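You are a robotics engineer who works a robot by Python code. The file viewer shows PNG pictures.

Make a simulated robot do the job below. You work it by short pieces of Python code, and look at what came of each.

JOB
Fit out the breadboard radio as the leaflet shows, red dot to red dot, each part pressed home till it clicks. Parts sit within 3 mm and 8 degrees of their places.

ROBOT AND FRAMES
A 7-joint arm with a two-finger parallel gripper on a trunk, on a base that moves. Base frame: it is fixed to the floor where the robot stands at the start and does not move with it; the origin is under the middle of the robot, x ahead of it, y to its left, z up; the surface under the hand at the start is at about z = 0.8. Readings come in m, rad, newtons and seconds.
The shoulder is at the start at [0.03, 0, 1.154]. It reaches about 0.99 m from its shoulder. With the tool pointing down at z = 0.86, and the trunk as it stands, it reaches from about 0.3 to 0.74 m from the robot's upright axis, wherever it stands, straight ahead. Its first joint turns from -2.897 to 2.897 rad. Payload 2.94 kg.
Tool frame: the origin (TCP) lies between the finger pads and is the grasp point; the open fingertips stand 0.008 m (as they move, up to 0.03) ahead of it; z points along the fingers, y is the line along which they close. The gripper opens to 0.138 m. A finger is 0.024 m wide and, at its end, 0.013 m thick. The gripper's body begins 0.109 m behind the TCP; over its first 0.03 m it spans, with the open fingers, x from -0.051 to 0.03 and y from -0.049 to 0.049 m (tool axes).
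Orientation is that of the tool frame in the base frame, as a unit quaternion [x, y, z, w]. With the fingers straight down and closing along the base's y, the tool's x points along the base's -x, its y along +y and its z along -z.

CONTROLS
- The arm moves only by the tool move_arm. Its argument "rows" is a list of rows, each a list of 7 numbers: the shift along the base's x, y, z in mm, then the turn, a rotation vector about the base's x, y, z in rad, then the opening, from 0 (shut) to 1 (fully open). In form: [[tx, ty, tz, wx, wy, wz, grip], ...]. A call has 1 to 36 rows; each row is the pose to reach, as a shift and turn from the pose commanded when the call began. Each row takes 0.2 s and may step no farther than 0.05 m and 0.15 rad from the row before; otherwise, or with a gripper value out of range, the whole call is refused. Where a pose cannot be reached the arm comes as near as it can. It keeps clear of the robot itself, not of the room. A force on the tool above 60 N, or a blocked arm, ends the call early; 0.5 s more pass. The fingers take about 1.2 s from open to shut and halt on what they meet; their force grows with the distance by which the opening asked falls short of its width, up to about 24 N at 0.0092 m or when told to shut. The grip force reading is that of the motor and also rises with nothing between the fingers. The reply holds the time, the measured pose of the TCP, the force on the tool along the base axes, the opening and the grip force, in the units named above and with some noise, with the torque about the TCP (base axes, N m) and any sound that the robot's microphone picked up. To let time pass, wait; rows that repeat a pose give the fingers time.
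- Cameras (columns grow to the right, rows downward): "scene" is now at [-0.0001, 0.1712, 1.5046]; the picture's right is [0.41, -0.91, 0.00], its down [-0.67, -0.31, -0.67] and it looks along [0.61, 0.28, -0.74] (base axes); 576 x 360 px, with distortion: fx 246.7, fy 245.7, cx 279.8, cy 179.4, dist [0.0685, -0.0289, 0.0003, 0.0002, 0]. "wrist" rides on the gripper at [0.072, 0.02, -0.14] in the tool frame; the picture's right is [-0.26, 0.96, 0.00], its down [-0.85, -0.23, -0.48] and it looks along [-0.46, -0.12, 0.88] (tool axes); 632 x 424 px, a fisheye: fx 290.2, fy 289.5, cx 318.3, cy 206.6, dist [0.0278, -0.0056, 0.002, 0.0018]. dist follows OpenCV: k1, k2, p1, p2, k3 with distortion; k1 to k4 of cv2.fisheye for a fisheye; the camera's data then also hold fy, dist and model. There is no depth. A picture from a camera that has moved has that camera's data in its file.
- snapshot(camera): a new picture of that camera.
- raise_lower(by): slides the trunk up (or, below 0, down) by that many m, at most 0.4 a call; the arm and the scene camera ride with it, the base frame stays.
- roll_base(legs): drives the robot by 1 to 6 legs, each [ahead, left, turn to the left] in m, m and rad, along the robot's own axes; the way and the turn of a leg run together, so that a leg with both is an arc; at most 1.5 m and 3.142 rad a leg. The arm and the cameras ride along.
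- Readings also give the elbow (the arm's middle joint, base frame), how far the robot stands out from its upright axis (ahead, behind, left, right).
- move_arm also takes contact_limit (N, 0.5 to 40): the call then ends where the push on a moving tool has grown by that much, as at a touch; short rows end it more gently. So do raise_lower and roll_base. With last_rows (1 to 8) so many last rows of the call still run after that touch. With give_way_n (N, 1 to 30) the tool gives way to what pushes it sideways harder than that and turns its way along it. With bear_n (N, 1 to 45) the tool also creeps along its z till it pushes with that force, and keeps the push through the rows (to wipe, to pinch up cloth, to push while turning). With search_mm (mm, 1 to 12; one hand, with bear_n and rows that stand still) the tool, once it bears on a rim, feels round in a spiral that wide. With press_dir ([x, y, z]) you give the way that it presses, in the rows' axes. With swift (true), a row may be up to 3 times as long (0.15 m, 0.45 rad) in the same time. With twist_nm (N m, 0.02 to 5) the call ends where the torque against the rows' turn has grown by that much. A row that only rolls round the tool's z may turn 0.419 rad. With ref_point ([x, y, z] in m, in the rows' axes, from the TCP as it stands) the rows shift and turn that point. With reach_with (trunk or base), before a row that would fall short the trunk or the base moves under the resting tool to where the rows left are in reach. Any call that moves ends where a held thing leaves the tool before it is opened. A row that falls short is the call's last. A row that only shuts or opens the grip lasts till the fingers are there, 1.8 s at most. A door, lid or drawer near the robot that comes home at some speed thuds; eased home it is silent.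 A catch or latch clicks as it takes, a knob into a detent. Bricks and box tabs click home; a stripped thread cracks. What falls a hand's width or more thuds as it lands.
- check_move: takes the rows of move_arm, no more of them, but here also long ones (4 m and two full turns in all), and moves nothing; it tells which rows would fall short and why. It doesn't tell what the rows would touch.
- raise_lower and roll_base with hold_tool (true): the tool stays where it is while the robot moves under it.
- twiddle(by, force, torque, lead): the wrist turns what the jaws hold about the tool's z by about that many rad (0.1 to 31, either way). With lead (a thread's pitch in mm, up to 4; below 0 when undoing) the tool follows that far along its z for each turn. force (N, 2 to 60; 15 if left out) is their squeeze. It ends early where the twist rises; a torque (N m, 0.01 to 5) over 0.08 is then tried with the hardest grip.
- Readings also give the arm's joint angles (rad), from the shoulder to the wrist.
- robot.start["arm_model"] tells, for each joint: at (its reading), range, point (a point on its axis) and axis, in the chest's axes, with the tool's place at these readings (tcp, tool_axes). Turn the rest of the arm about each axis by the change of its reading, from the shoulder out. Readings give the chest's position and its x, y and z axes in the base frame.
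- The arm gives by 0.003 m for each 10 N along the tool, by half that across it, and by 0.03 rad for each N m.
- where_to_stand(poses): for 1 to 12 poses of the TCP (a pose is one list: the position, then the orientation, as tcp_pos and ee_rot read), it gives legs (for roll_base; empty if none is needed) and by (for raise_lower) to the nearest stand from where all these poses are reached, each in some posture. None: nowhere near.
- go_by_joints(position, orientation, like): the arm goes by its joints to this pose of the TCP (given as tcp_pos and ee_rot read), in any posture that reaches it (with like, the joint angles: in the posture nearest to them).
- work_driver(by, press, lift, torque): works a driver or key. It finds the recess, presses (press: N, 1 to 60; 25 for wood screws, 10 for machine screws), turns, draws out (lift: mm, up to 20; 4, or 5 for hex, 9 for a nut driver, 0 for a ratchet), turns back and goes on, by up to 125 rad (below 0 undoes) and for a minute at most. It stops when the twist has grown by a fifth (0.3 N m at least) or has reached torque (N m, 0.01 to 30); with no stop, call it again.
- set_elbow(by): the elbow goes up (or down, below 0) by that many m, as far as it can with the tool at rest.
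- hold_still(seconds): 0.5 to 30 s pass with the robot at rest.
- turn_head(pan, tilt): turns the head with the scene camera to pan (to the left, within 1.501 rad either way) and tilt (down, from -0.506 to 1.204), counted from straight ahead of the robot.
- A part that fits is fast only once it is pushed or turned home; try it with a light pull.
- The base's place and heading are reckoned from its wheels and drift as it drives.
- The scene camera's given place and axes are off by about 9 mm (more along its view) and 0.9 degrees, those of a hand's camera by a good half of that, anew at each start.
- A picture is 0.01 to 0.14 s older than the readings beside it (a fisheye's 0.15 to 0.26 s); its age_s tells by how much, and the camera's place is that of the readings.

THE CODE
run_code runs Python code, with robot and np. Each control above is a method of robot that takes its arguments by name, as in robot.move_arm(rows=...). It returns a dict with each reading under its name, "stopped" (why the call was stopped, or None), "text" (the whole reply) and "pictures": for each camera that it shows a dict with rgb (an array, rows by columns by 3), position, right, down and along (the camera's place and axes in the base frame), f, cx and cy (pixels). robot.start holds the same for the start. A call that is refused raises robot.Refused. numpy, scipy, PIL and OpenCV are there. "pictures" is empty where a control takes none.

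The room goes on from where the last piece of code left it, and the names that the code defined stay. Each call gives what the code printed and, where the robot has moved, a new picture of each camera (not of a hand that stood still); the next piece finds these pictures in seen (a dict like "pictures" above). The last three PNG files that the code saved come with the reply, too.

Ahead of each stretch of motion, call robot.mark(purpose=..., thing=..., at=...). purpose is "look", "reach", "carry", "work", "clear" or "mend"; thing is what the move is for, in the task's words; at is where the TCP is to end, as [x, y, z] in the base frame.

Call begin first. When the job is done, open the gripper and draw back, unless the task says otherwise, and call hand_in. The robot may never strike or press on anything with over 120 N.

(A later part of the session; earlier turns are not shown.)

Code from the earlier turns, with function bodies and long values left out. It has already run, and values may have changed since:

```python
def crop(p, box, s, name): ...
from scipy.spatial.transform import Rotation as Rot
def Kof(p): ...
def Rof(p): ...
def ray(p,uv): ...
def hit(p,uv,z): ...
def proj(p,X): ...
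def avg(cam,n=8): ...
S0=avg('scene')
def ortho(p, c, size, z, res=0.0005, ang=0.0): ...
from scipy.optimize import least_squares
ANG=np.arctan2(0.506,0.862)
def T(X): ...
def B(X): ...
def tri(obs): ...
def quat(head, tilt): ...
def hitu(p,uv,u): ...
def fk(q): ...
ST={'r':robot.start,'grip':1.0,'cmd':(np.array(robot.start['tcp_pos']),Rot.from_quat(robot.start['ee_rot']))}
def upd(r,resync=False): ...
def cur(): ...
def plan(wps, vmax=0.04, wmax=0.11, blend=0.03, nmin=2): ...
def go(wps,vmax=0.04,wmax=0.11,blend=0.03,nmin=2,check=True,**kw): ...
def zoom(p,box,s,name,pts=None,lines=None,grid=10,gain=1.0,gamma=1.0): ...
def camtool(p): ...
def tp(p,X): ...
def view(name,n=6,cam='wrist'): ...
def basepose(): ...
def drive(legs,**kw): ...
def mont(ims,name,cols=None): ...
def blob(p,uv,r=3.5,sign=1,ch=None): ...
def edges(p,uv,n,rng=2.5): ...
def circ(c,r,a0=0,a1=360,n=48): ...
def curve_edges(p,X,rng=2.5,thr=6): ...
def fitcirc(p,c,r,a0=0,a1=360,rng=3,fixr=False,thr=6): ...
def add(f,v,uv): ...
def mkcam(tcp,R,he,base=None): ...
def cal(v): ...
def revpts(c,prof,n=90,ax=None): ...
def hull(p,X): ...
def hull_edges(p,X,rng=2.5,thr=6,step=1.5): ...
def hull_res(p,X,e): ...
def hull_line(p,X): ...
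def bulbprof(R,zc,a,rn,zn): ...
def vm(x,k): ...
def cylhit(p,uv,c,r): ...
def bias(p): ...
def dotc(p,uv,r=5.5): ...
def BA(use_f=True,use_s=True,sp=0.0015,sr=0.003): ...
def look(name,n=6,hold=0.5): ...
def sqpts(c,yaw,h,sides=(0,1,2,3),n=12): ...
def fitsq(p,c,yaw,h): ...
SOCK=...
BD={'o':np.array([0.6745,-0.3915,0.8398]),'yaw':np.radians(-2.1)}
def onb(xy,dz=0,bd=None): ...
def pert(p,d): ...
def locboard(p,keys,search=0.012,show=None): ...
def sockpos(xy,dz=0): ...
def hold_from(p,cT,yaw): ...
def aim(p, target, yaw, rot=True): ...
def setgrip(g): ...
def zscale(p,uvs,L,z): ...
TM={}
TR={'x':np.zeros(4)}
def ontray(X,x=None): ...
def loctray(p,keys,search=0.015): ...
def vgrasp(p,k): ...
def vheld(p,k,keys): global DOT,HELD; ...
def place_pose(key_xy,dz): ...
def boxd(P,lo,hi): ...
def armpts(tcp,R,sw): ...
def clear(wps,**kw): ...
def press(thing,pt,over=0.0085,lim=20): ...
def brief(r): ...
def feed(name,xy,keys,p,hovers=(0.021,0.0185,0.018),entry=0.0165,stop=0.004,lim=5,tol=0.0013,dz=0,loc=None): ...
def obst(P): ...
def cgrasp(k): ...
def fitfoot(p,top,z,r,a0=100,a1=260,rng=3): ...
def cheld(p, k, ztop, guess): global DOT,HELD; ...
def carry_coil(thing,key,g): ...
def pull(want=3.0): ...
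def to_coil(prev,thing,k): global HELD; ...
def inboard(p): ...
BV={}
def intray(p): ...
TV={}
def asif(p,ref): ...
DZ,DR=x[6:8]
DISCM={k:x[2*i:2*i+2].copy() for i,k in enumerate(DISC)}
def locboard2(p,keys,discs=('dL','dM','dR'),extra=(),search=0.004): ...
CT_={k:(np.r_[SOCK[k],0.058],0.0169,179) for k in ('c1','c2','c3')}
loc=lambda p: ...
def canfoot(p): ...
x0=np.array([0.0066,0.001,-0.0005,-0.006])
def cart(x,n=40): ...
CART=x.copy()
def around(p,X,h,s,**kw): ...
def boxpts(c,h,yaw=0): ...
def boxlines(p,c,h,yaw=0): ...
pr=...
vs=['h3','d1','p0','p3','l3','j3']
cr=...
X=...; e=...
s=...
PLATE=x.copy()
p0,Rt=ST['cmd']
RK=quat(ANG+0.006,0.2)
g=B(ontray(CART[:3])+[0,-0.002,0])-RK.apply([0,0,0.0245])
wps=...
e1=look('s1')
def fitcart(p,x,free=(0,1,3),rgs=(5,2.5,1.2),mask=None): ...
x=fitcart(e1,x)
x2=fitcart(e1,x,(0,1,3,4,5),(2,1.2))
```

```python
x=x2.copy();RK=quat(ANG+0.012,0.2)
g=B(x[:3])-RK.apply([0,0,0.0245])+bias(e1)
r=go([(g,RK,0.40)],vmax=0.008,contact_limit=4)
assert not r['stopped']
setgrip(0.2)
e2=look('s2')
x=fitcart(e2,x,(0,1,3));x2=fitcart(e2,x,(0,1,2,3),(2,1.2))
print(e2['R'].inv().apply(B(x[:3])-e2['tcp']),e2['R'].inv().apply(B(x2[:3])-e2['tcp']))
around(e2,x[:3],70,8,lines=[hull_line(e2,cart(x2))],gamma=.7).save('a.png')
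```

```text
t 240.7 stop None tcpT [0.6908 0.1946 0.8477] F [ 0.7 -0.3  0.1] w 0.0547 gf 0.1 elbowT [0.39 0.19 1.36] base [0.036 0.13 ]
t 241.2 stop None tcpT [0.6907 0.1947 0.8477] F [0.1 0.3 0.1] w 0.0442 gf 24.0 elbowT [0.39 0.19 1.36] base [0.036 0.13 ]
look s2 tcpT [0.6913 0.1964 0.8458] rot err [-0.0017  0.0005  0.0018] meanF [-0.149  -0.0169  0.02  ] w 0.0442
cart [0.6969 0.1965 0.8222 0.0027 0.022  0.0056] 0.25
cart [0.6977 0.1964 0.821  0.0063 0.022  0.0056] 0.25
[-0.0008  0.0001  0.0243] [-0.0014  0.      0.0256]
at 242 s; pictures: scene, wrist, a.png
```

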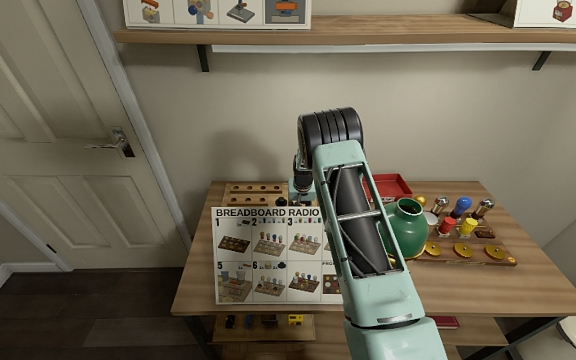

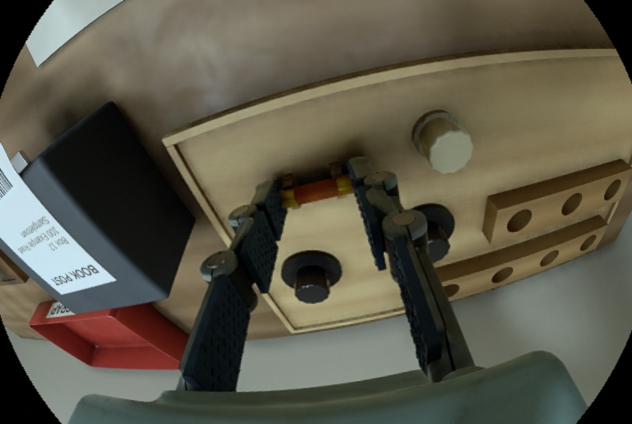

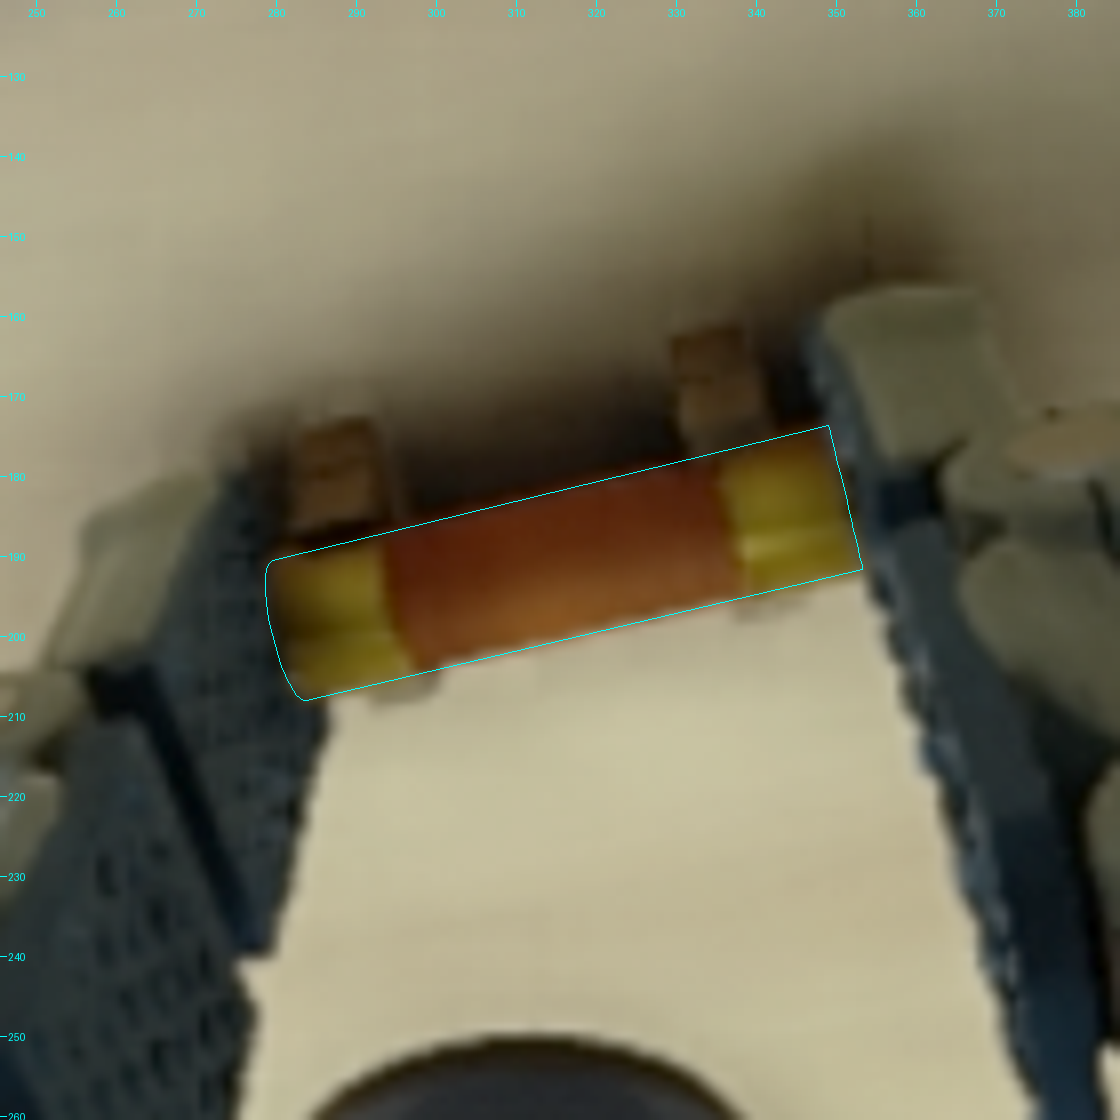

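```python
CX=(x+x2)/2;HELD=hold_from(e2,CX[:3],0.011);CLIP=(-0.072,-0.074)
pa,Ra=place_pose(CLIP,0.0025+0.028)
robot.mark(purpose="carry",thing="orange cartridge",at=list(map(float,pa-[0,0,0.028])))
p0=ST['cmd'][0]
wps=[(p0+B([0,0,0.10]),RK,0.2),(p0+B([0,-0.05,0.15]),RK,0.2),(B([0.685,0.02,1.005]),RK,0.2)]
assert clear(wps,vmax=0.03,blend=0.025)>0.025
go(wps,vmax=0.03,blend=0.025)
drive([[0,-0.165,0]])
wps=[(B([0.61,-0.26,1.005]),Ra,0.2),(B([T(pa)[0]-0.008,T(pa)[1]-0.003,1.0]),Ra,0.2),(pa+B([0,-0.001,0]),Ra,0.2)]
assert clear(wps+[(pa-[0,0,0.04],Ra,0.2)],vmax=0.03,blend=0.025)>0.025
go(wps,vmax=0.03,blend=0.025)
f0=look('u0');loc=lambda p:locboard2(p,[],extra=[CT_['c2']]);locboard2(f0,[],extra=[CT_['c2']],search=0.010)
q=asif(f0,e2);xx=fitcart(q,CX,(0,1,3),(2,1.2))
aim(f0,sockpos(CLIP,0.0025),BD['yaw'],False)
zoom(f0,(230,60,560,280),4.5,'a.png',gamma=.7,lines=boxlines(f0,sockpos(PLATE[:2],PLATE[2]),PLATE[3:],BD['yaw'])+[hull_line(q,cart(xx))]+[proj(f0,circ(sockpos(DISCM[k],DZ),DR)) for k in DISCM]+[proj(f0,circ(sockpos(SOCK[k],0.058),0.017)) for k in ('c2','c3')])
```

```text
clear {'lamp': 0.095, 'leaflet': 0.051, 'shelf': 0.074, 'bracket': 0.319, 'wall': 0.193, 'parcel': 0.035} stretch 0.581 rows 12
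t 244.6 stop None tcpT [0.6845 0.0189 1.0042] F [-0.2  0.5  0. ] w 0.0442 gf 23.8 elbowT [0.34 0.09 1.45] base [0.036 0.13 ]
t 246.5 stop None tcpT [ 0.6844 -0.1477  1.0032] F [-0.5 -0.7  0.5] w 0.0442 gf 23.9 elbowT [ 0.34 -0.07  1.45] base [ 0.032 -0.038]
clear {'lamp': 0.074, 'leaflet': 0.166, 'shelf': 0.077, 'bracket': 0.614, 'wall': 0.204, 'parcel': 0.115} stretch 0.648 rows 19
t 250.5 stop None tcpT [ 0.5984 -0.4625  0.8952] F [ 0.6  0.2 -0.3] w 0.0442 gf 24.0 elbowT [ 0.32 -0.26  1.34] base [ 0.032 -0.037]
look u0 tcpT [ 0.5974 -0.4605  0.8952] rot err [-0.0012 -0.0038 -0.0049] meanF [ 0.5397 -0.3052 -0.3   ] w 0.0442
board [ 0.6778 -0.3907  0.8403] yaw -2.15 tilt [-0.0002  0.0043] holes 0 edges [33, 36, 41, 48] med 0.29
cart [ 0.6974  0.1964  0.8216 -0.007   0.022   0.0056] 0.21
  foot now [ 0.6035 -0.4607  0.871 ] target [ 0.6031 -0.4619  0.8425] turn [0.0012 0.0038 0.0049]
at 251 s; pictures: scene, wrist, a.png
```

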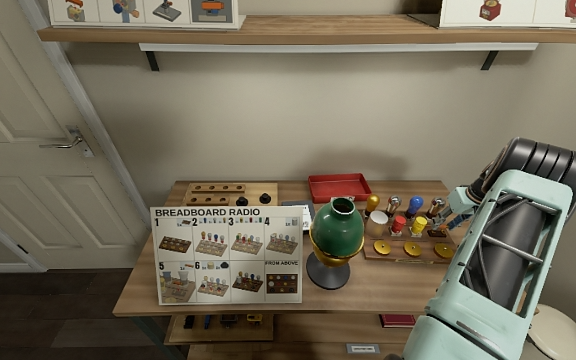

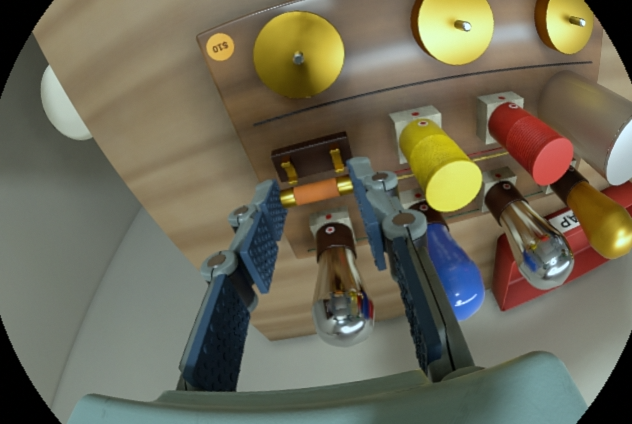

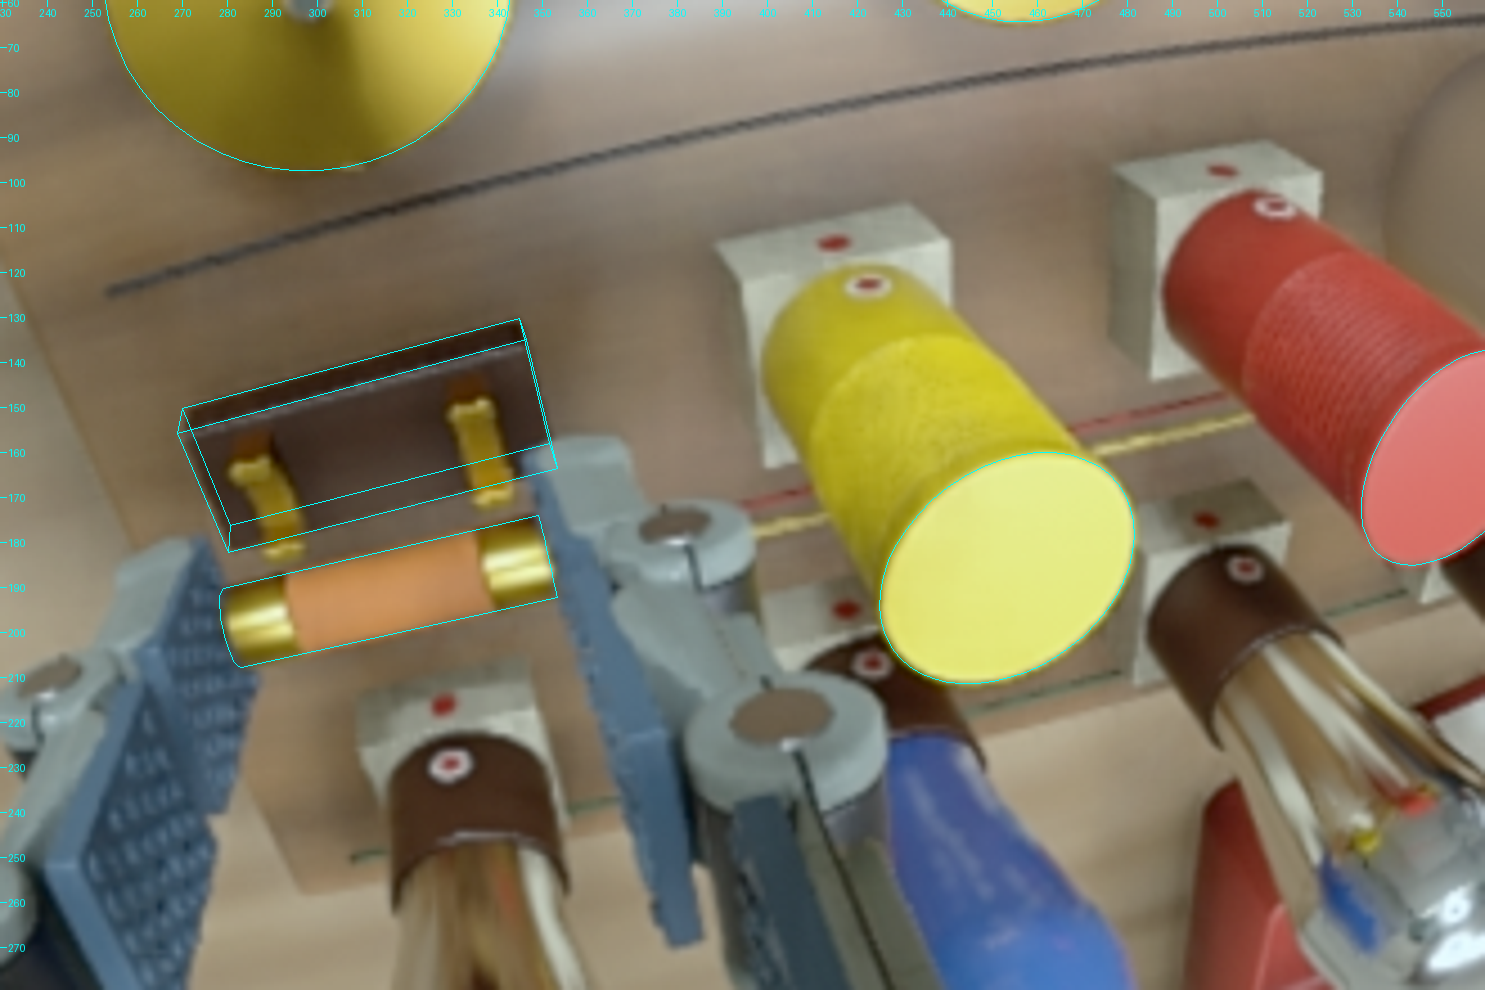

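```python
BV['u0']=inboard(f0)
HELD=hold_from(e2,CX[:3],-0.003)
pt,Rt=aim(f0,sockpos(CLIP,0.0025),BD['yaw'],False);Rt=Rot.from_rotvec([0,0,0.017])*Rt
go([(pt+[0,0,0.012],Rt,0.2)],vmax=0.008)
f1=look('u1');loc=lambda p:locboard2(p,[],extra=[CT_['c2'],CT_['c3']]);loc(f1)
pt,Rt=aim(f1,sockpos(CLIP,0.0025),BD['yaw'],False);err=T(pt-ST['cmd'][0]);print(err)
if np.linalg.norm(err[:2])<0.0011:
    r=go([(pt+[0,0,0.008],Rt,0.2),(pt+[0,0,0.002],Rt,0.2)],vmax=0.002,blend=0.001,contact_limit=5)
    if r['stopped']: pt=None
else: pt=feed('u2',CLIP,None,f1,hovers=(0.010,0.009),entry=0.007,stop=0.002,dz=0.0025,loc=loc)
f2=look('u3');loc(f2);pt2,_=aim(f2,sockpos(CLIP,0.0025),BD['yaw'],False)
q=asif(f2,e2);xx=fitcart(q,CX,(0,1,3),(2,1.2))
mont([zoom(p,(255,135,375,225),6,None,gamma=.7,lines=boxlines(p,sockpos(PLATE[:2],PLATE[2]),PLATE[3:],BD['yaw']) if p is f2 else None) for p in (f1,f2)],'a.png')
```

```text
foot now [ 0.6035 -0.4607  0.871 ] target [ 0.6031 -0.4619  0.8425] turn [0.0011 0.0038 0.0189]
t 252.4 stop None tcpT [ 0.5967 -0.4624  0.8781] F [-0.4 -1.6 -0.3] w 0.0442 gf 23.6 elbowT [ 0.32 -0.26  1.33] base [ 0.032 -0.037]
look u1 tcpT [ 0.5968 -0.4615  0.8769] rot err [ 0.0002 -0.0007 -0.0037] meanF [ 0.0947  0.1415 -0.18  ] w 0.0442
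board [ 0.6766 -0.3906  0.8391] yaw -2.12 tilt [-0.0001  0.0007] holes 0 edges [24, 38, 44, 48, 48] med 0.28
  foot now [ 0.6028 -0.4616  0.8527] target [ 0.6019 -0.4619  0.8415] turn [-0.0002  0.0007  0.0012]
[-0.0009 -0.0003 -0.0112]
t 254.8 stop stopped in row 7: the force on the tool changed by as much as was asked; the commanded pose now lies on the row's line, as far along as the tool got tcpT [ 0.5969 -0.4643  0.8724] F [0.6 2.3 0.5] w 0.0442 gf 23.7 elbowT [ 0.32 -0.26  1.33] base [ 0.035 -0.038]
   !! ["stopped in row 7: the force on the tool changed by as much as was asked; the commanded pose now lies on the row's line, as far along as the tool got"]
look u3 tcpT [ 0.5965 -0.4608  0.872 ] rot err [0.0021 0.0031 0.0038] meanF [-0.0678  2.5908  0.32  ] w 0.0442
board [ 0.6773 -0.3896  0.8397] yaw -1.99 tilt [-0.0002  0.0032] holes 0 edges [22, 39, 42, 48, 48] med 0.29
  foot now [ 0.6026 -0.4609  0.8478] target [ 0.6027 -0.4611  0.8419] turn [-0.0024  0.002   0.0013]
cart [ 0.6973  0.1964  0.8216 -0.0033  0.022   0.0056] 0.18
at 255 s; pictures: scene, wrist, a.png
```

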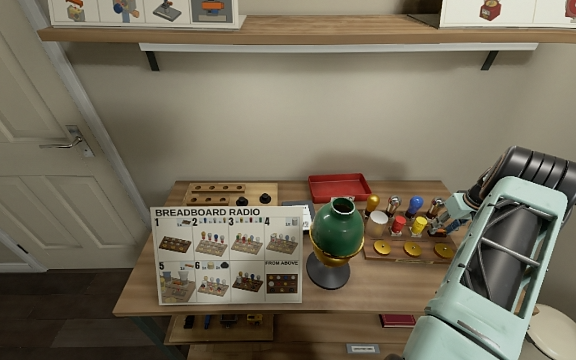

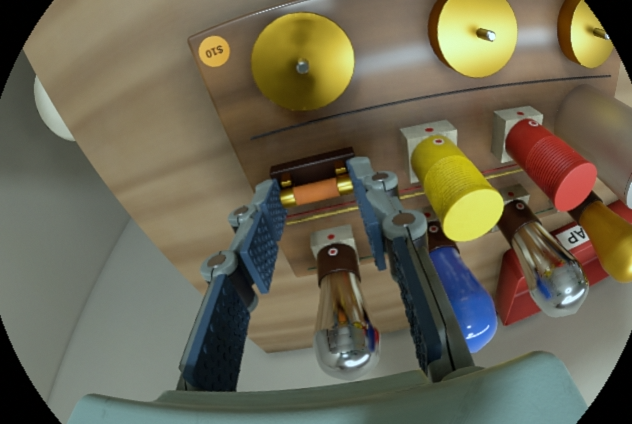

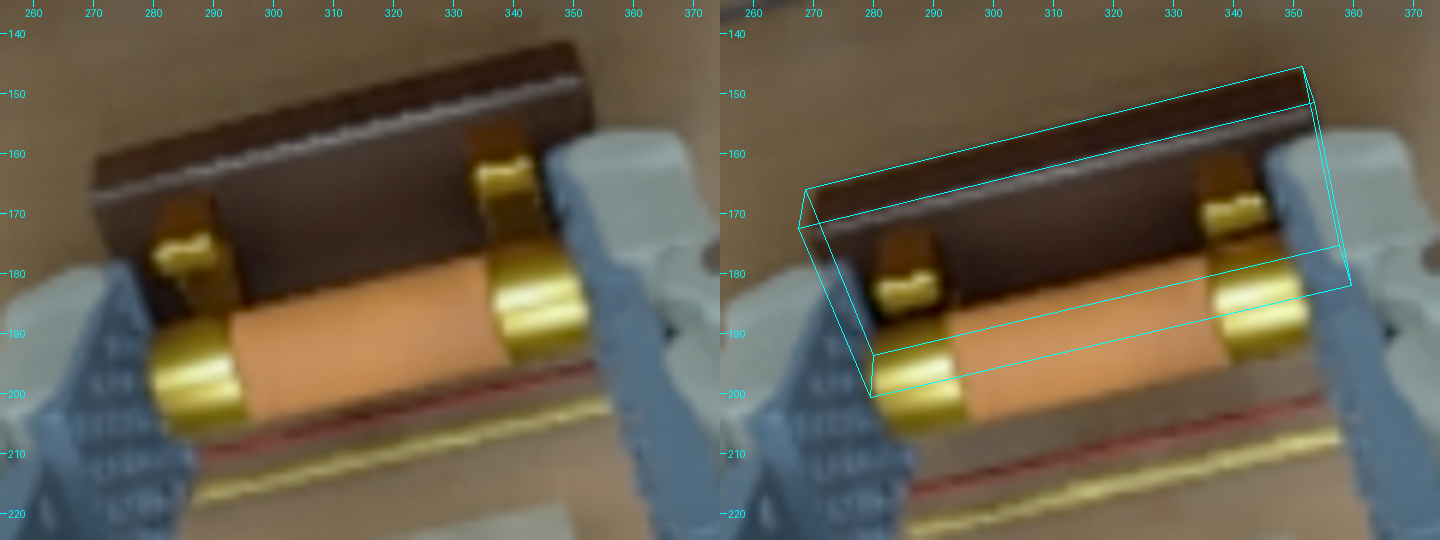

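```python
p0,Rt=ST['cmd']
r=go([(p0+B([0,0.0018,0]),Rt,0.2),(p0+B([0,0.002,-0.004]),Rt,0.2)],vmax=0.0015,blend=0.0005,contact_limit=7)
f2=look('u4');loc(f2);pt2,_=aim(f2,sockpos(CLIP,0.0025),BD['yaw'],False)
q=asif(f2,e2);xx=fitcart(q,CX,(0,1,3),(2,1.2));print(T(ST['r']['torque']))
zoom(f2,(255,135,375,225),10,'a.png',gamma=.7)
```

```text
t 256.7 stop None tcpT [ 0.5967 -0.4644  0.872 ] F [-0.4  0.1  5.7] w 0.0442 gf 23.7 elbowT [ 0.32 -0.26  1.33] base [ 0.035 -0.038]
look u4 tcpT [ 0.5971 -0.463   0.8731] rot err [-0.003  -0.0023  0.0036] meanF [-0.5986  0.363   6.28  ] w 0.0442
board [ 0.6783 -0.3918  0.8411] yaw -2.07 tilt [0.0008 0.0048] holes 0 edges [22, 40, 40, 48, 48] med 0.25
  foot now [ 0.6033 -0.4631  0.849 ] target [ 0.6037 -0.4632  0.8433] turn [0.0027 0.0074 0.0001]
cart [ 0.6973  0.1964  0.8216 -0.0022  0.022   0.0056] 0.18
[ 0.    0.   -0.16]
at 257 s; pictures: scene, wrist, a.png
```

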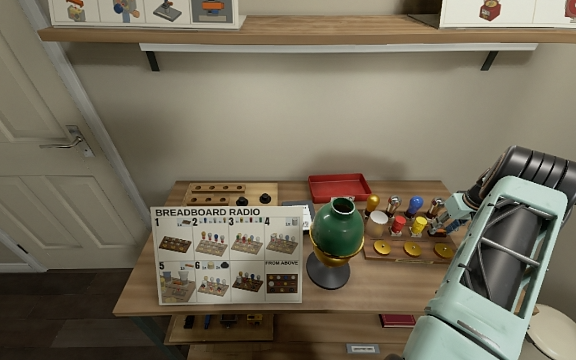

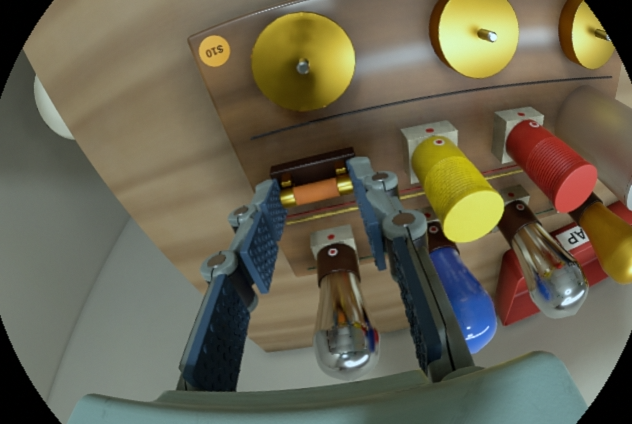

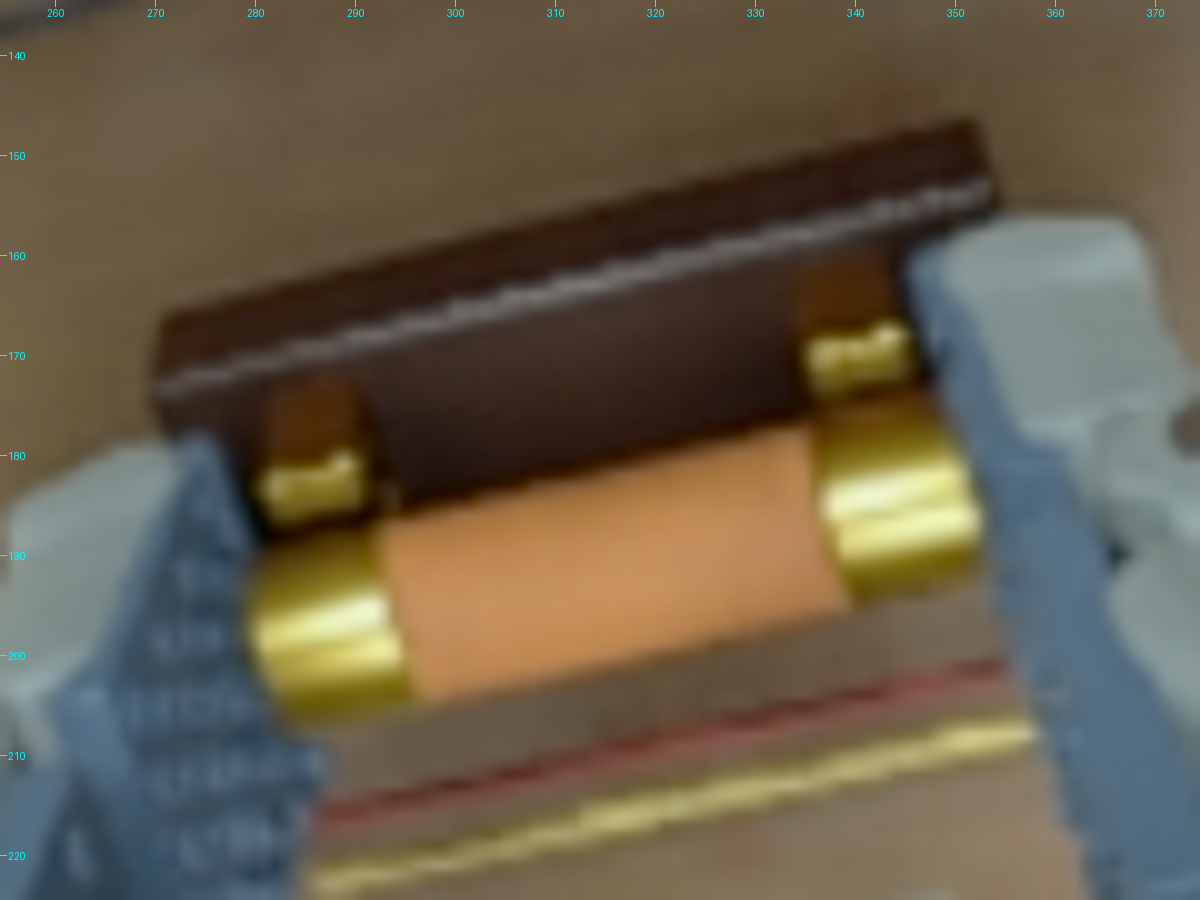

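```python
p0,Rt=ST['cmd'];Rt=Rot.from_rotvec([0,0,-0.008])*Rt
robot.mark(purpose="work",thing="orange cartridge",at=list(map(float,cur()[0]-[0,0,0.006])))
r=go([(p0+B([0,0,-0.0095]),Rt,0.2)],vmax=0.0015,contact_limit=16)
f2=look('u5');loc(f2);pt2,_=aim(f2,sockpos(CLIP,0.0025),BD['yaw'],False)
q=asif(f2,e2);xx=fitcart(q,CX,(0,1,3),(2,1.2));print(T(ST['r']['torque']))
zoom(f2,(255,135,375,225),10,'a.png',gamma=.7)
```

```text
t 259.2 stop None tcpT [ 0.5955 -0.4643  0.8693] F [-1.   1.1 12.7] w 0.0442 gf 23.9 elbowT [ 0.32 -0.26  1.32] base [ 0.035 -0.038]
   !! ['heard: snap']
look u5 tcpT [ 0.5962 -0.4613  0.8673] rot err [-0.0079  0.0001  0.0079] meanF [-2.0505  0.6355 12.58  ] w 0.0442
board [ 0.6773 -0.39    0.8396] yaw -2.09 tilt [0.0015 0.004 ] holes 0 edges [19, 40, 44, 48, 48] med 0.26
  foot now [ 0.6024 -0.4616  0.8431] target [ 0.6026 -0.4614  0.8419] turn [0.0077 0.0051 0.0034]
cart [ 0.6973  0.1964  0.8216 -0.0081  0.022   0.0056] 0.21
[ 0.0396 -0.0116 -0.07  ]
at 260 s; pictures: scene, wrist, a.png
```

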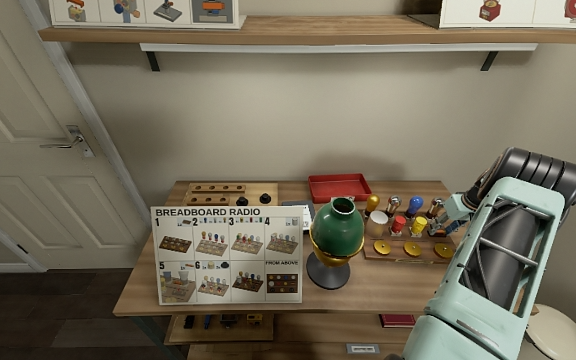

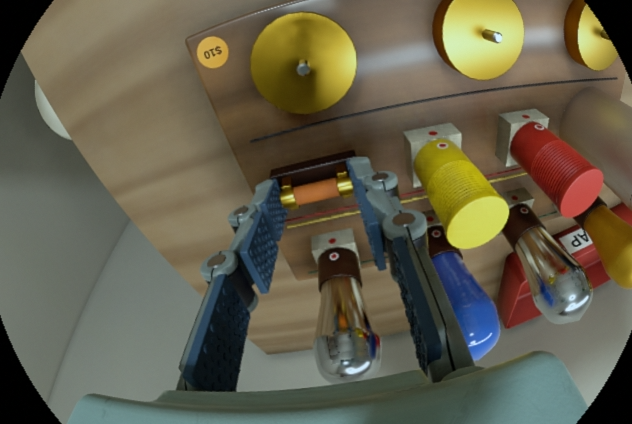

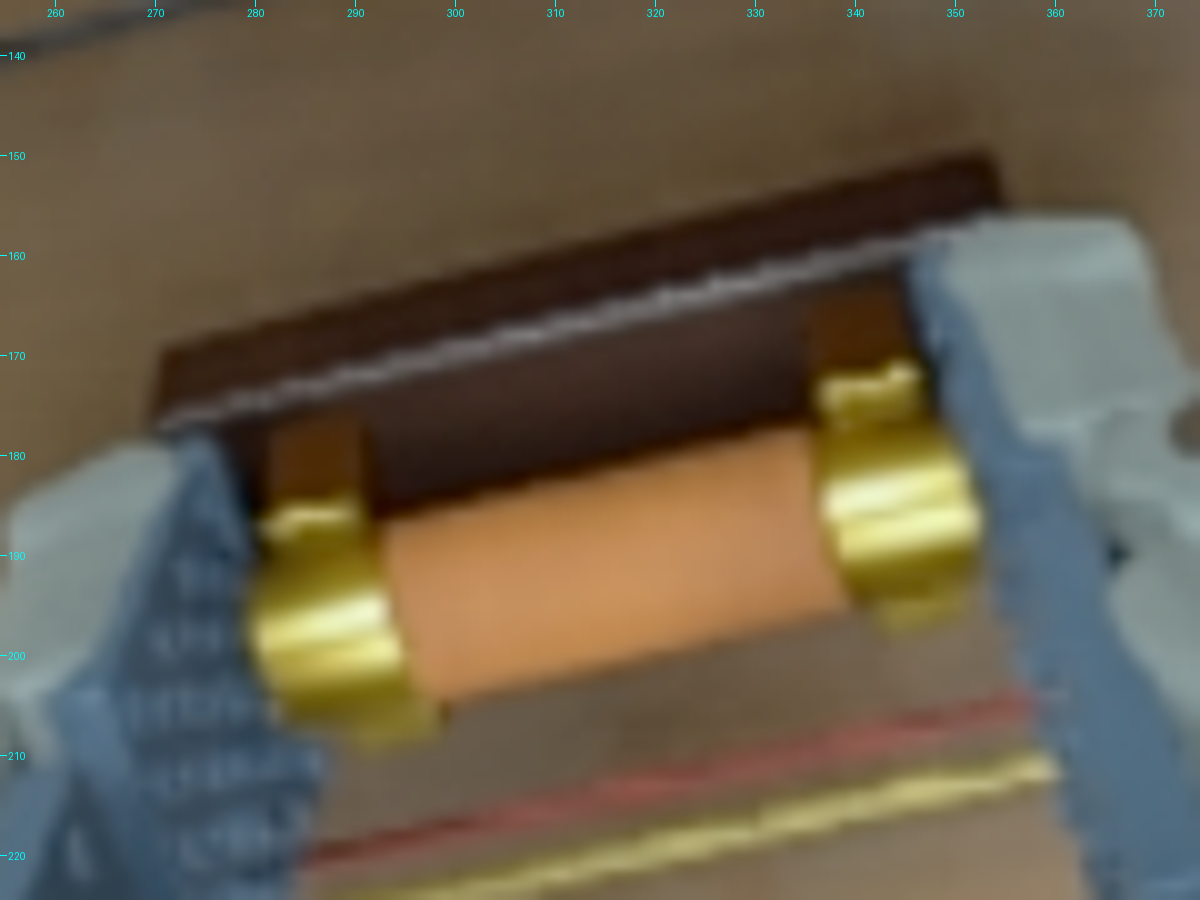

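```python
pull(3.0)
X=[]
for k,o in {'dR':{'u0':(297.3,59.3),'p0':(182.3,66),'l3':(91,140),'r0':(106.5,114.3)},'dM':{'u0':(467,26.3),'p0':(327,13.5),'l3':(209.3,78),'r0':(180.5,80.5)}}.items():
    X,e=tri([(BV[v],uv) for v,uv in o.items()]);print(k,T(X)*1000,np.abs(e).max())
for v in ('s1','s2'):
    TR['x']=x0.copy();p=cal(v);c,rr,e=fitcirc(p,ontray(TM['k2'][0]),0.026,rng=4);print(v,c,rr)
s1_=cal('s1');s2_=cal('s2');k1_=cal('k1');k2_=cal('k2')
for nm,obs,r0 in (('cream',[(s1_,(434,134)),(s2_,(449.5,151.5)),(k1_,(182.5,78)),(k2_,(150.5,87.5))],0.015),('k2',[(s1_,(312.5,269)),(s2_,(312.5,293.5)),(k1_,(152.5,203.5)),(k2_,(132,225.5))],0.014),('k1',[(k1_,(222,162)),(k2_,(203,182))],0.014)):
    X,e=tri(obs);print(nm,T(X),np.abs(e).max())
    for z in (0.832,0.836,0.84): print('  ',z,[(lambda o:((o[0][:2]*1000).round(1).tolist(),round(float(o[1])*1000,2)))(fitcirc(p,T(hit(p,[uv],z))[0],r0,rng=3)) for p,uv in obs])
mont([zoom(s2_,(400,100,490,185),8,None,gamma=.7),zoom(s2_,(268,235,358,320),8,None,gamma=.5)],'a.png')
crop(S0,(185,230,310,280),12,'b.png')
```

```text
t 261.2 stop None tcpT [ 0.5954 -0.4644  0.8694] F [ 1.5 -2.4 -0.1] w 0.0442 gf 23.8 elbowT [ 0.32 -0.26  1.33] base [ 0.035 -0.038]
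rose 0.0002
dR [-145.8292  -61.8569    8.0334] 0.9
dM [-146.0147   38.1793    9.6479] 0.5
s1 [0.7876 0.1691 0.811 ] 0.02733627147284941
s2 [0.7845 0.1701 0.811 ] 0.026674566099930637
cream [0.6841 0.2768 0.8333] 1.9
   0.832 [([686.0, 277.5], 13.72), ([684.5, 277.7], 13.58), ([684.6, 275.5], 13.61), ([684.9, 275.6], 13.62)]
   0.836 [([683.7, 276.0], 13.38), ([681.8, 275.8], 13.17), ([683.4, 277.5], 13.31), ([683.7, 278.1], 13.26)]
   0.84 [([681.4, 274.5], 13.04), ([679.1, 273.9], 12.75), ([682.1, 279.5], 13.02), ([682.6, 280.7], 12.9)]
k2 [0.7879 0.1697 0.8324] 0.9
   0.832 [([789.4, 168.8], 13.78), ([787.9, 169.1], 13.64), ([788.1, 167.5], 13.66), ([788.4, 167.3], 13.71)]
   0.836 [([784.5, 170.0], 13.44), ([782.1, 170.5], 13.23), ([784.6, 171.9], 13.36), ([783.5, 171.2], 14.34)]
   0.84 [([779.6, 171.3], 13.09), ([776.2, 172.0], 12.82), ([781.1, 176.2], 13.07), ([780.5, 178.1], 13.0)]
k1 [0.7675 0.265  0.8309] 0.1
   0.832 [([767.2, 264.8], 13.37), ([767.3, 264.9], 13.38)]
   0.836 [([764.1, 267.1], 13.09), ([764.0, 267.7], 13.03)]
   0.84 [([761.1, 269.3], 12.8), ([760.6, 270.6], 12.67)]
at 261 s; pictures: scene, wrist, a.png, b.png
```

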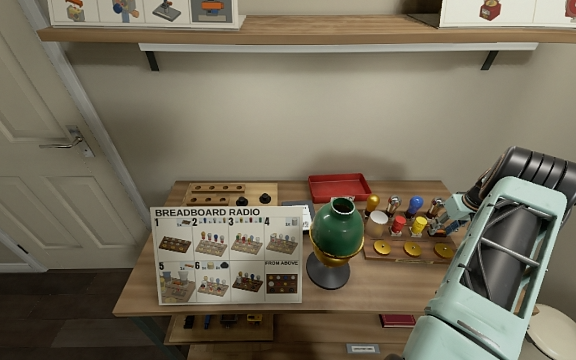

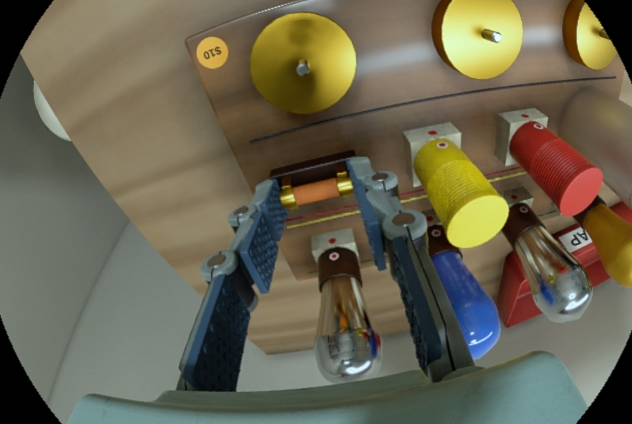

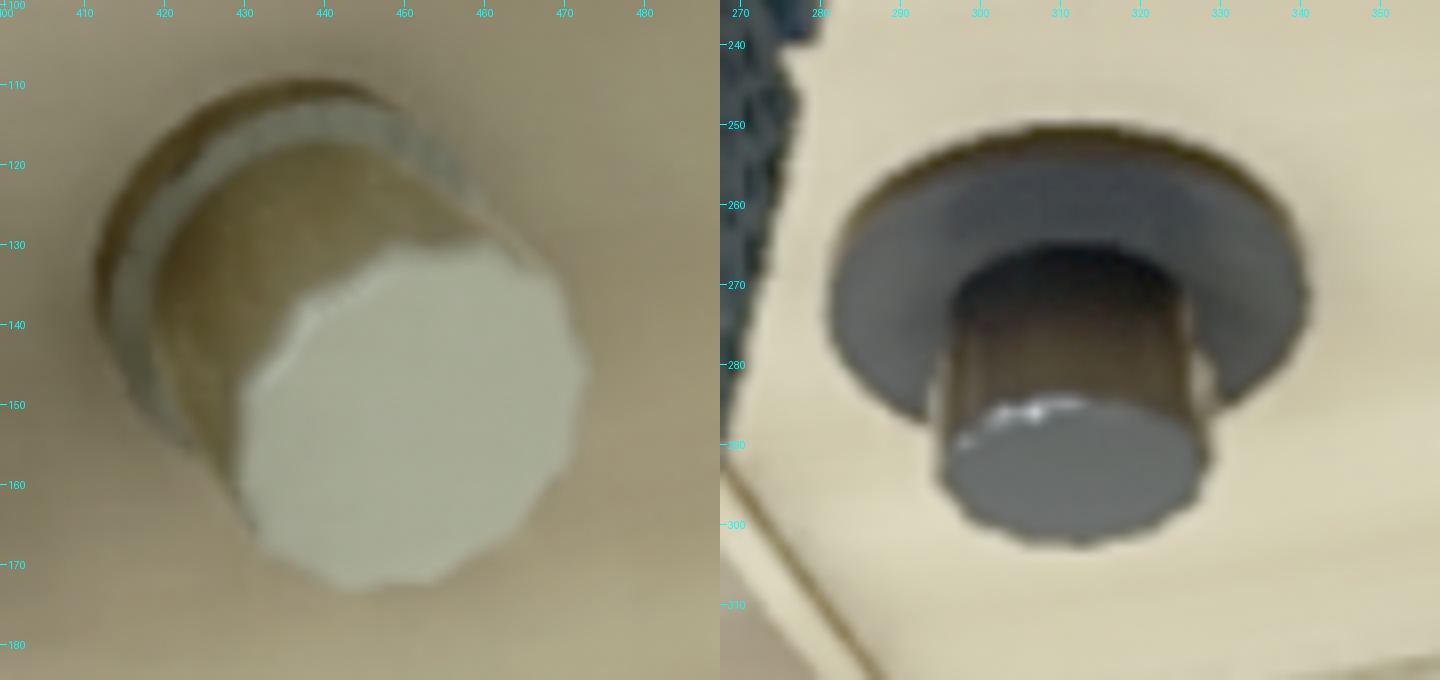

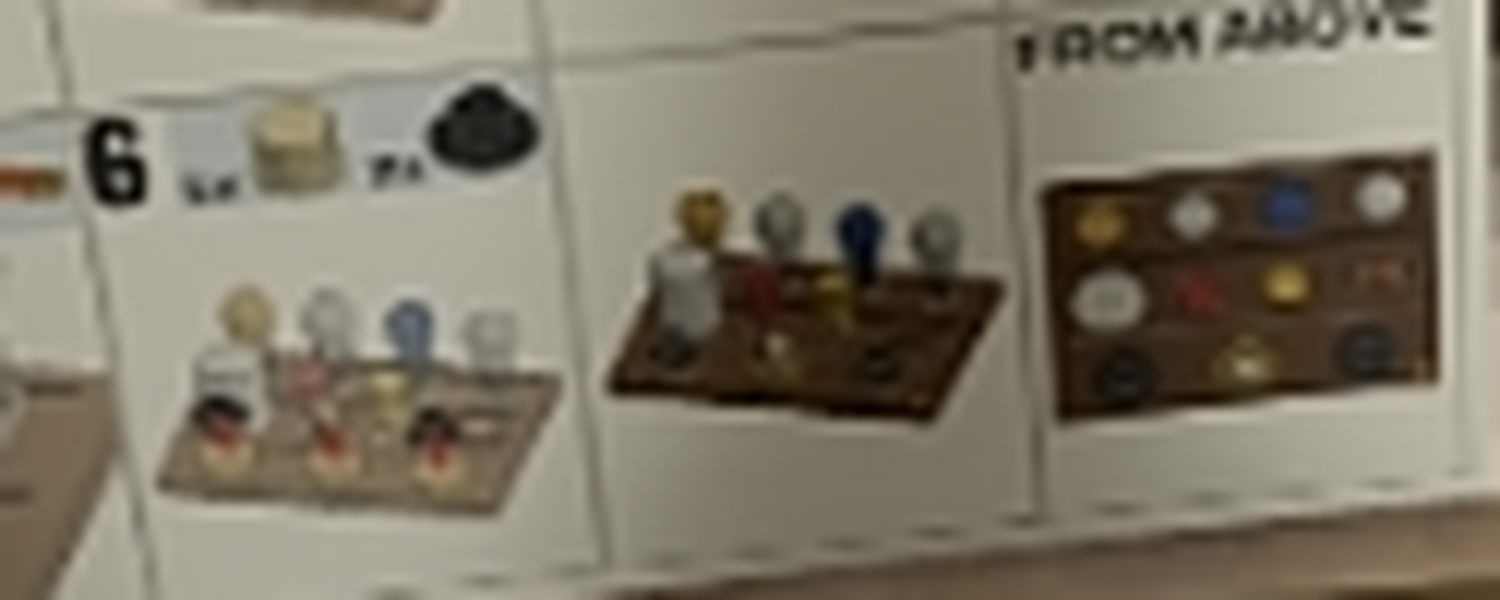

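```python
pull(3.5)
u6=look('u6',n=10,hold=0);loc(u6);aim(u6,sockpos(CLIP,0.0025),BD['yaw'],False)
mont([around(u6,sockpos(DISCM[k],0.004),16,16,gamma=.8) for k in ('dR','dM')]+[around(BV[v],np.r_[DISCM[k],0.004],16,16,gamma=.8) for v,k in (('p3','dM'),('n3','dL'),('l3','dM'),('l3','dL'))],'a.png',3)
```

```text
t 262.3 stop None tcpT [ 0.5955 -0.4645  0.8695] F [ 1.4 -2.7 -3.2] w 0.0442 gf 24.2 elbowT [ 0.32 -0.26  1.33] base [ 0.035 -0.038]
rose 0.0001
look u6 tcpT [ 0.5964 -0.4622  0.8677] rot err [-0.0009  0.0028  0.0067] meanF [-2.0505  0.6355 12.58  ] w 0.0442
board [ 0.6774 -0.3908  0.8396] yaw -2.05 tilt [0.0008 0.0033] holes 0 edges [19, 39, 43, 48, 48] med 0.28
  foot now [ 0.6025 -0.4623  0.8435] target [ 0.6028 -0.4622  0.8419] turn [0.0006 0.0023 0.0053]
at 262 s; pictures: scene, wrist, a.png
```

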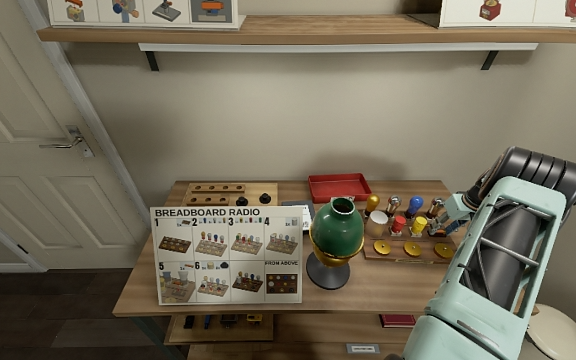

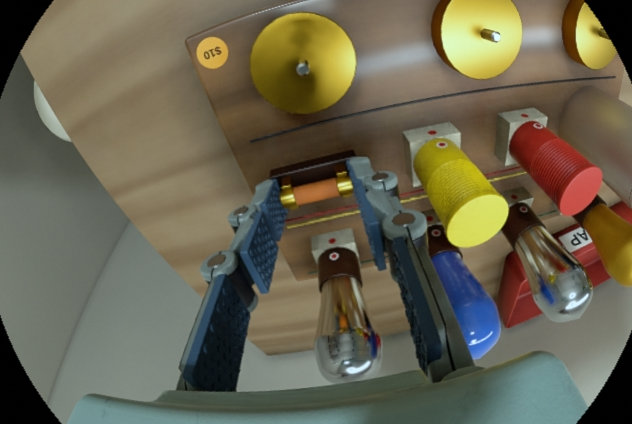

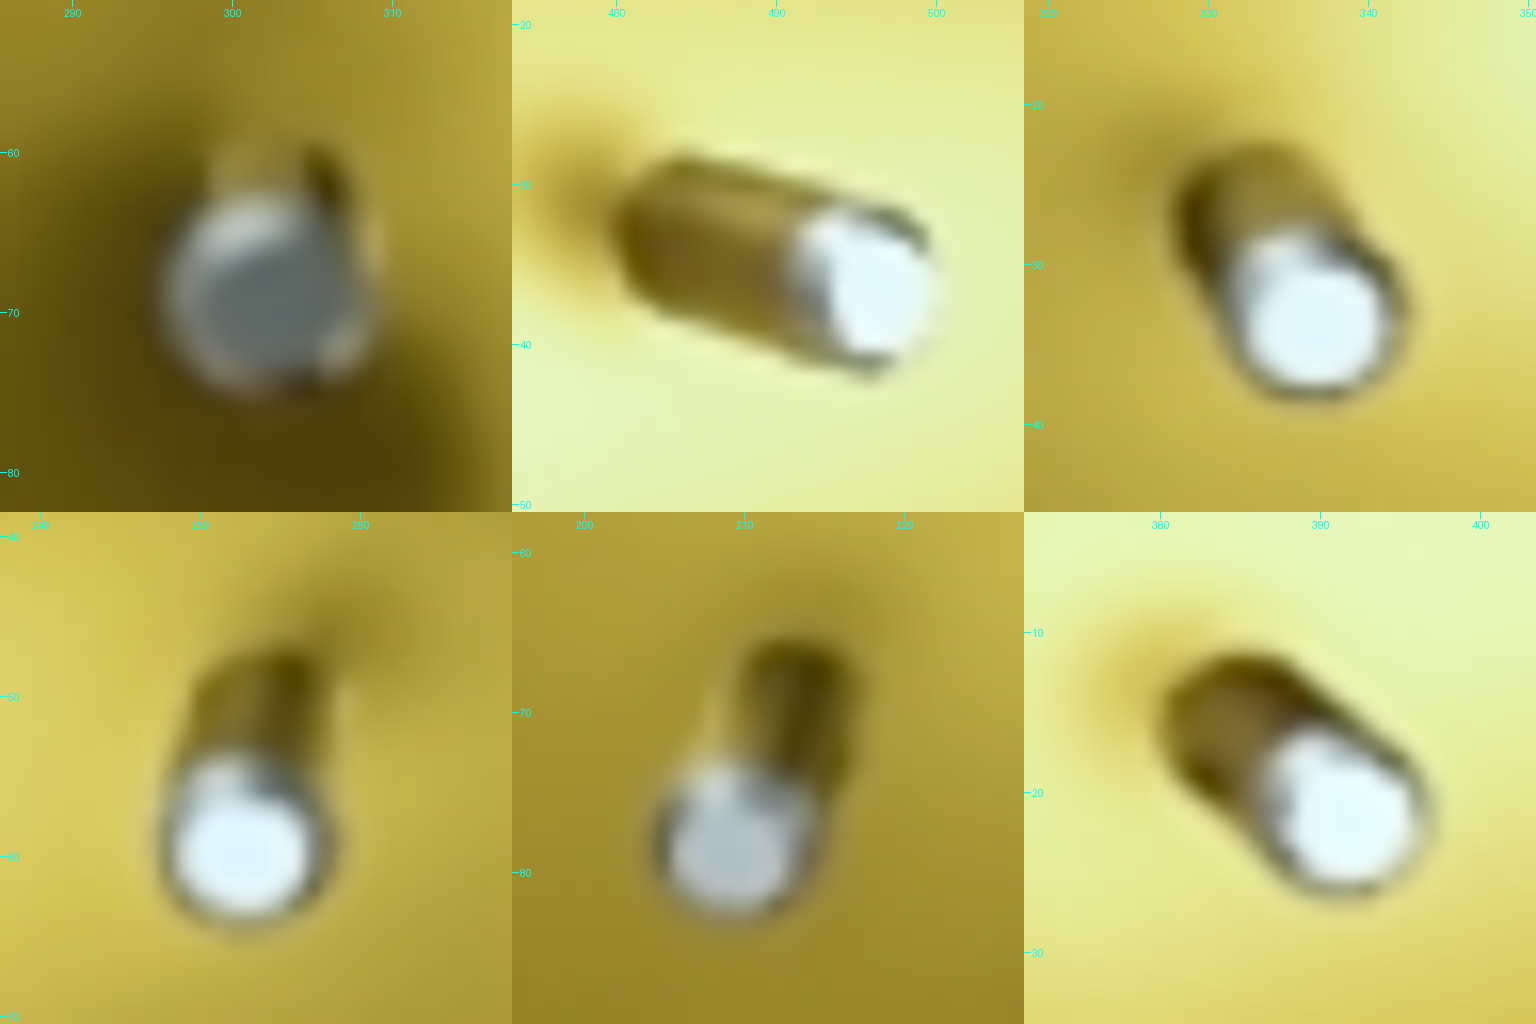

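```python
RN=quat(ANG+0.006,0.35);NOFF=np.array([-0.0082,0,0.0155])
KN={'k1':np.array([0.767,0.265,0.832]),'k2':np.array([0.788,0.169,0.832]),'cream':np.array([0.684,0.277,0.832])}
def to_knob(prev,gopen,thing,k):
    global HELD
    robot.mark(purpose="clear",thing=prev,at=list(map(float,ST['cmd'][0]+B([0,0,0.08]))))
    setgrip(gopen);HELD=None
    p0,Rt=ST['cmd'];g=B(KN[k]+NOFF+[0,-0.002,0]);t=T(p0)
    wps=[(B([t[0]-0.005,t[1],0.99]),Rt,gopen),(B([0.64,-0.19,1.02]),RN,0.3),(B([0.725,-0.06,1.015]),RN,0.28),(g-RN.apply([0,0,0.11])+B([0.025,-0.015,0]),RN,0.28),(g-RN.apply([0,0,0.028]),RN,0.28)]
    assert clear(wps+[(g,RN,0.28)],vmax=0.035,blend=0.025)>0.02
    robot.mark(purpose="reach",thing=thing,at=list(map(float,g)))
    go(wps,vmax=0.035,blend=0.025)
def knobm(c,rs,ax=None): return revpts(c,[(0,rs),(0.004,rs)],ax=ax),revpts(c,[(0.004,0.0135),(0.024,0.0135)],ax=ax)
def fitknob(p,top,rs,rng=5,mask=None):
    t,rr,e=fitcirc(p,top,0.0135,rng=rng);x=np.r_[t[:2],rs];z=top[2]-0.024
    for rg in (3,1.5,1.2):
        A,Bk=knobm([x[0],x[1],z],x[2]);E=hull_edges(p,A,rg,6,1.0);E=E[hull_res(p,Bk,E)>1.5]
        if mask: E=E[mask(E)]
        s=least_squares(lambda x:np.r_[hull_res(p,knobm([x[0],x[1],z],x[2])[0],E),(x[2]-rs)*3000],x,x_scale=.001,loss='cauchy',f_scale=.3);x=s.x
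    print('knob top',t,round(rr,5),round(e,2),'skirt',x,len(E),round(float(np.median(abs(s.fun))),2));return t,np.r_[x[:2],z],x[2],E
to_knob('orange cartridge',0.365,'black knob','k1')
e1=look('v1');top,foot,rs,E=fitknob(e1,KN['k1'],0.026,7)
around(e1,foot,70,7,lines=[proj(e1,circ(top,0.0135)),hull_line(e1,knobm(foot,rs)[0])],pts=E,gamma=.6).save('a.png')
```

```text
t 263.3 stop None tcpT [ 0.5965 -0.4633  0.8688] F [-0.2 -0.3  0.2] w 0.05 gf 0.2 elbowT [ 0.32 -0.26  1.33] base [ 0.035 -0.038]
clear {'lamp': 0.045, 'leaflet': 0.057, 'shelf': 0.076, 'bracket': 0.267, 'wall': 0.134, 'parcel': 0.066} stretch 0.68 rows 30
t 269.7 stop None tcpT [0.7484 0.2605 0.8739] F [-0.6  0.7 -0.5] w 0.0379 gf 0.2 elbowT [0.36 0.15 1.29] base [ 0.035 -0.038]
look v1 tcpT [0.749  0.2638 0.8741] rot err [-0.0012  0.0038  0.0062] meanF [ 0.0064 -0.3052  0.26  ] w 0.0379
knob top [0.7649 0.2667 0.832 ] 0.01349 0.23 skirt [0.7642 0.2668 0.0261] 159 0.1
at 270 s; pictures: scene, wrist, a.png
```

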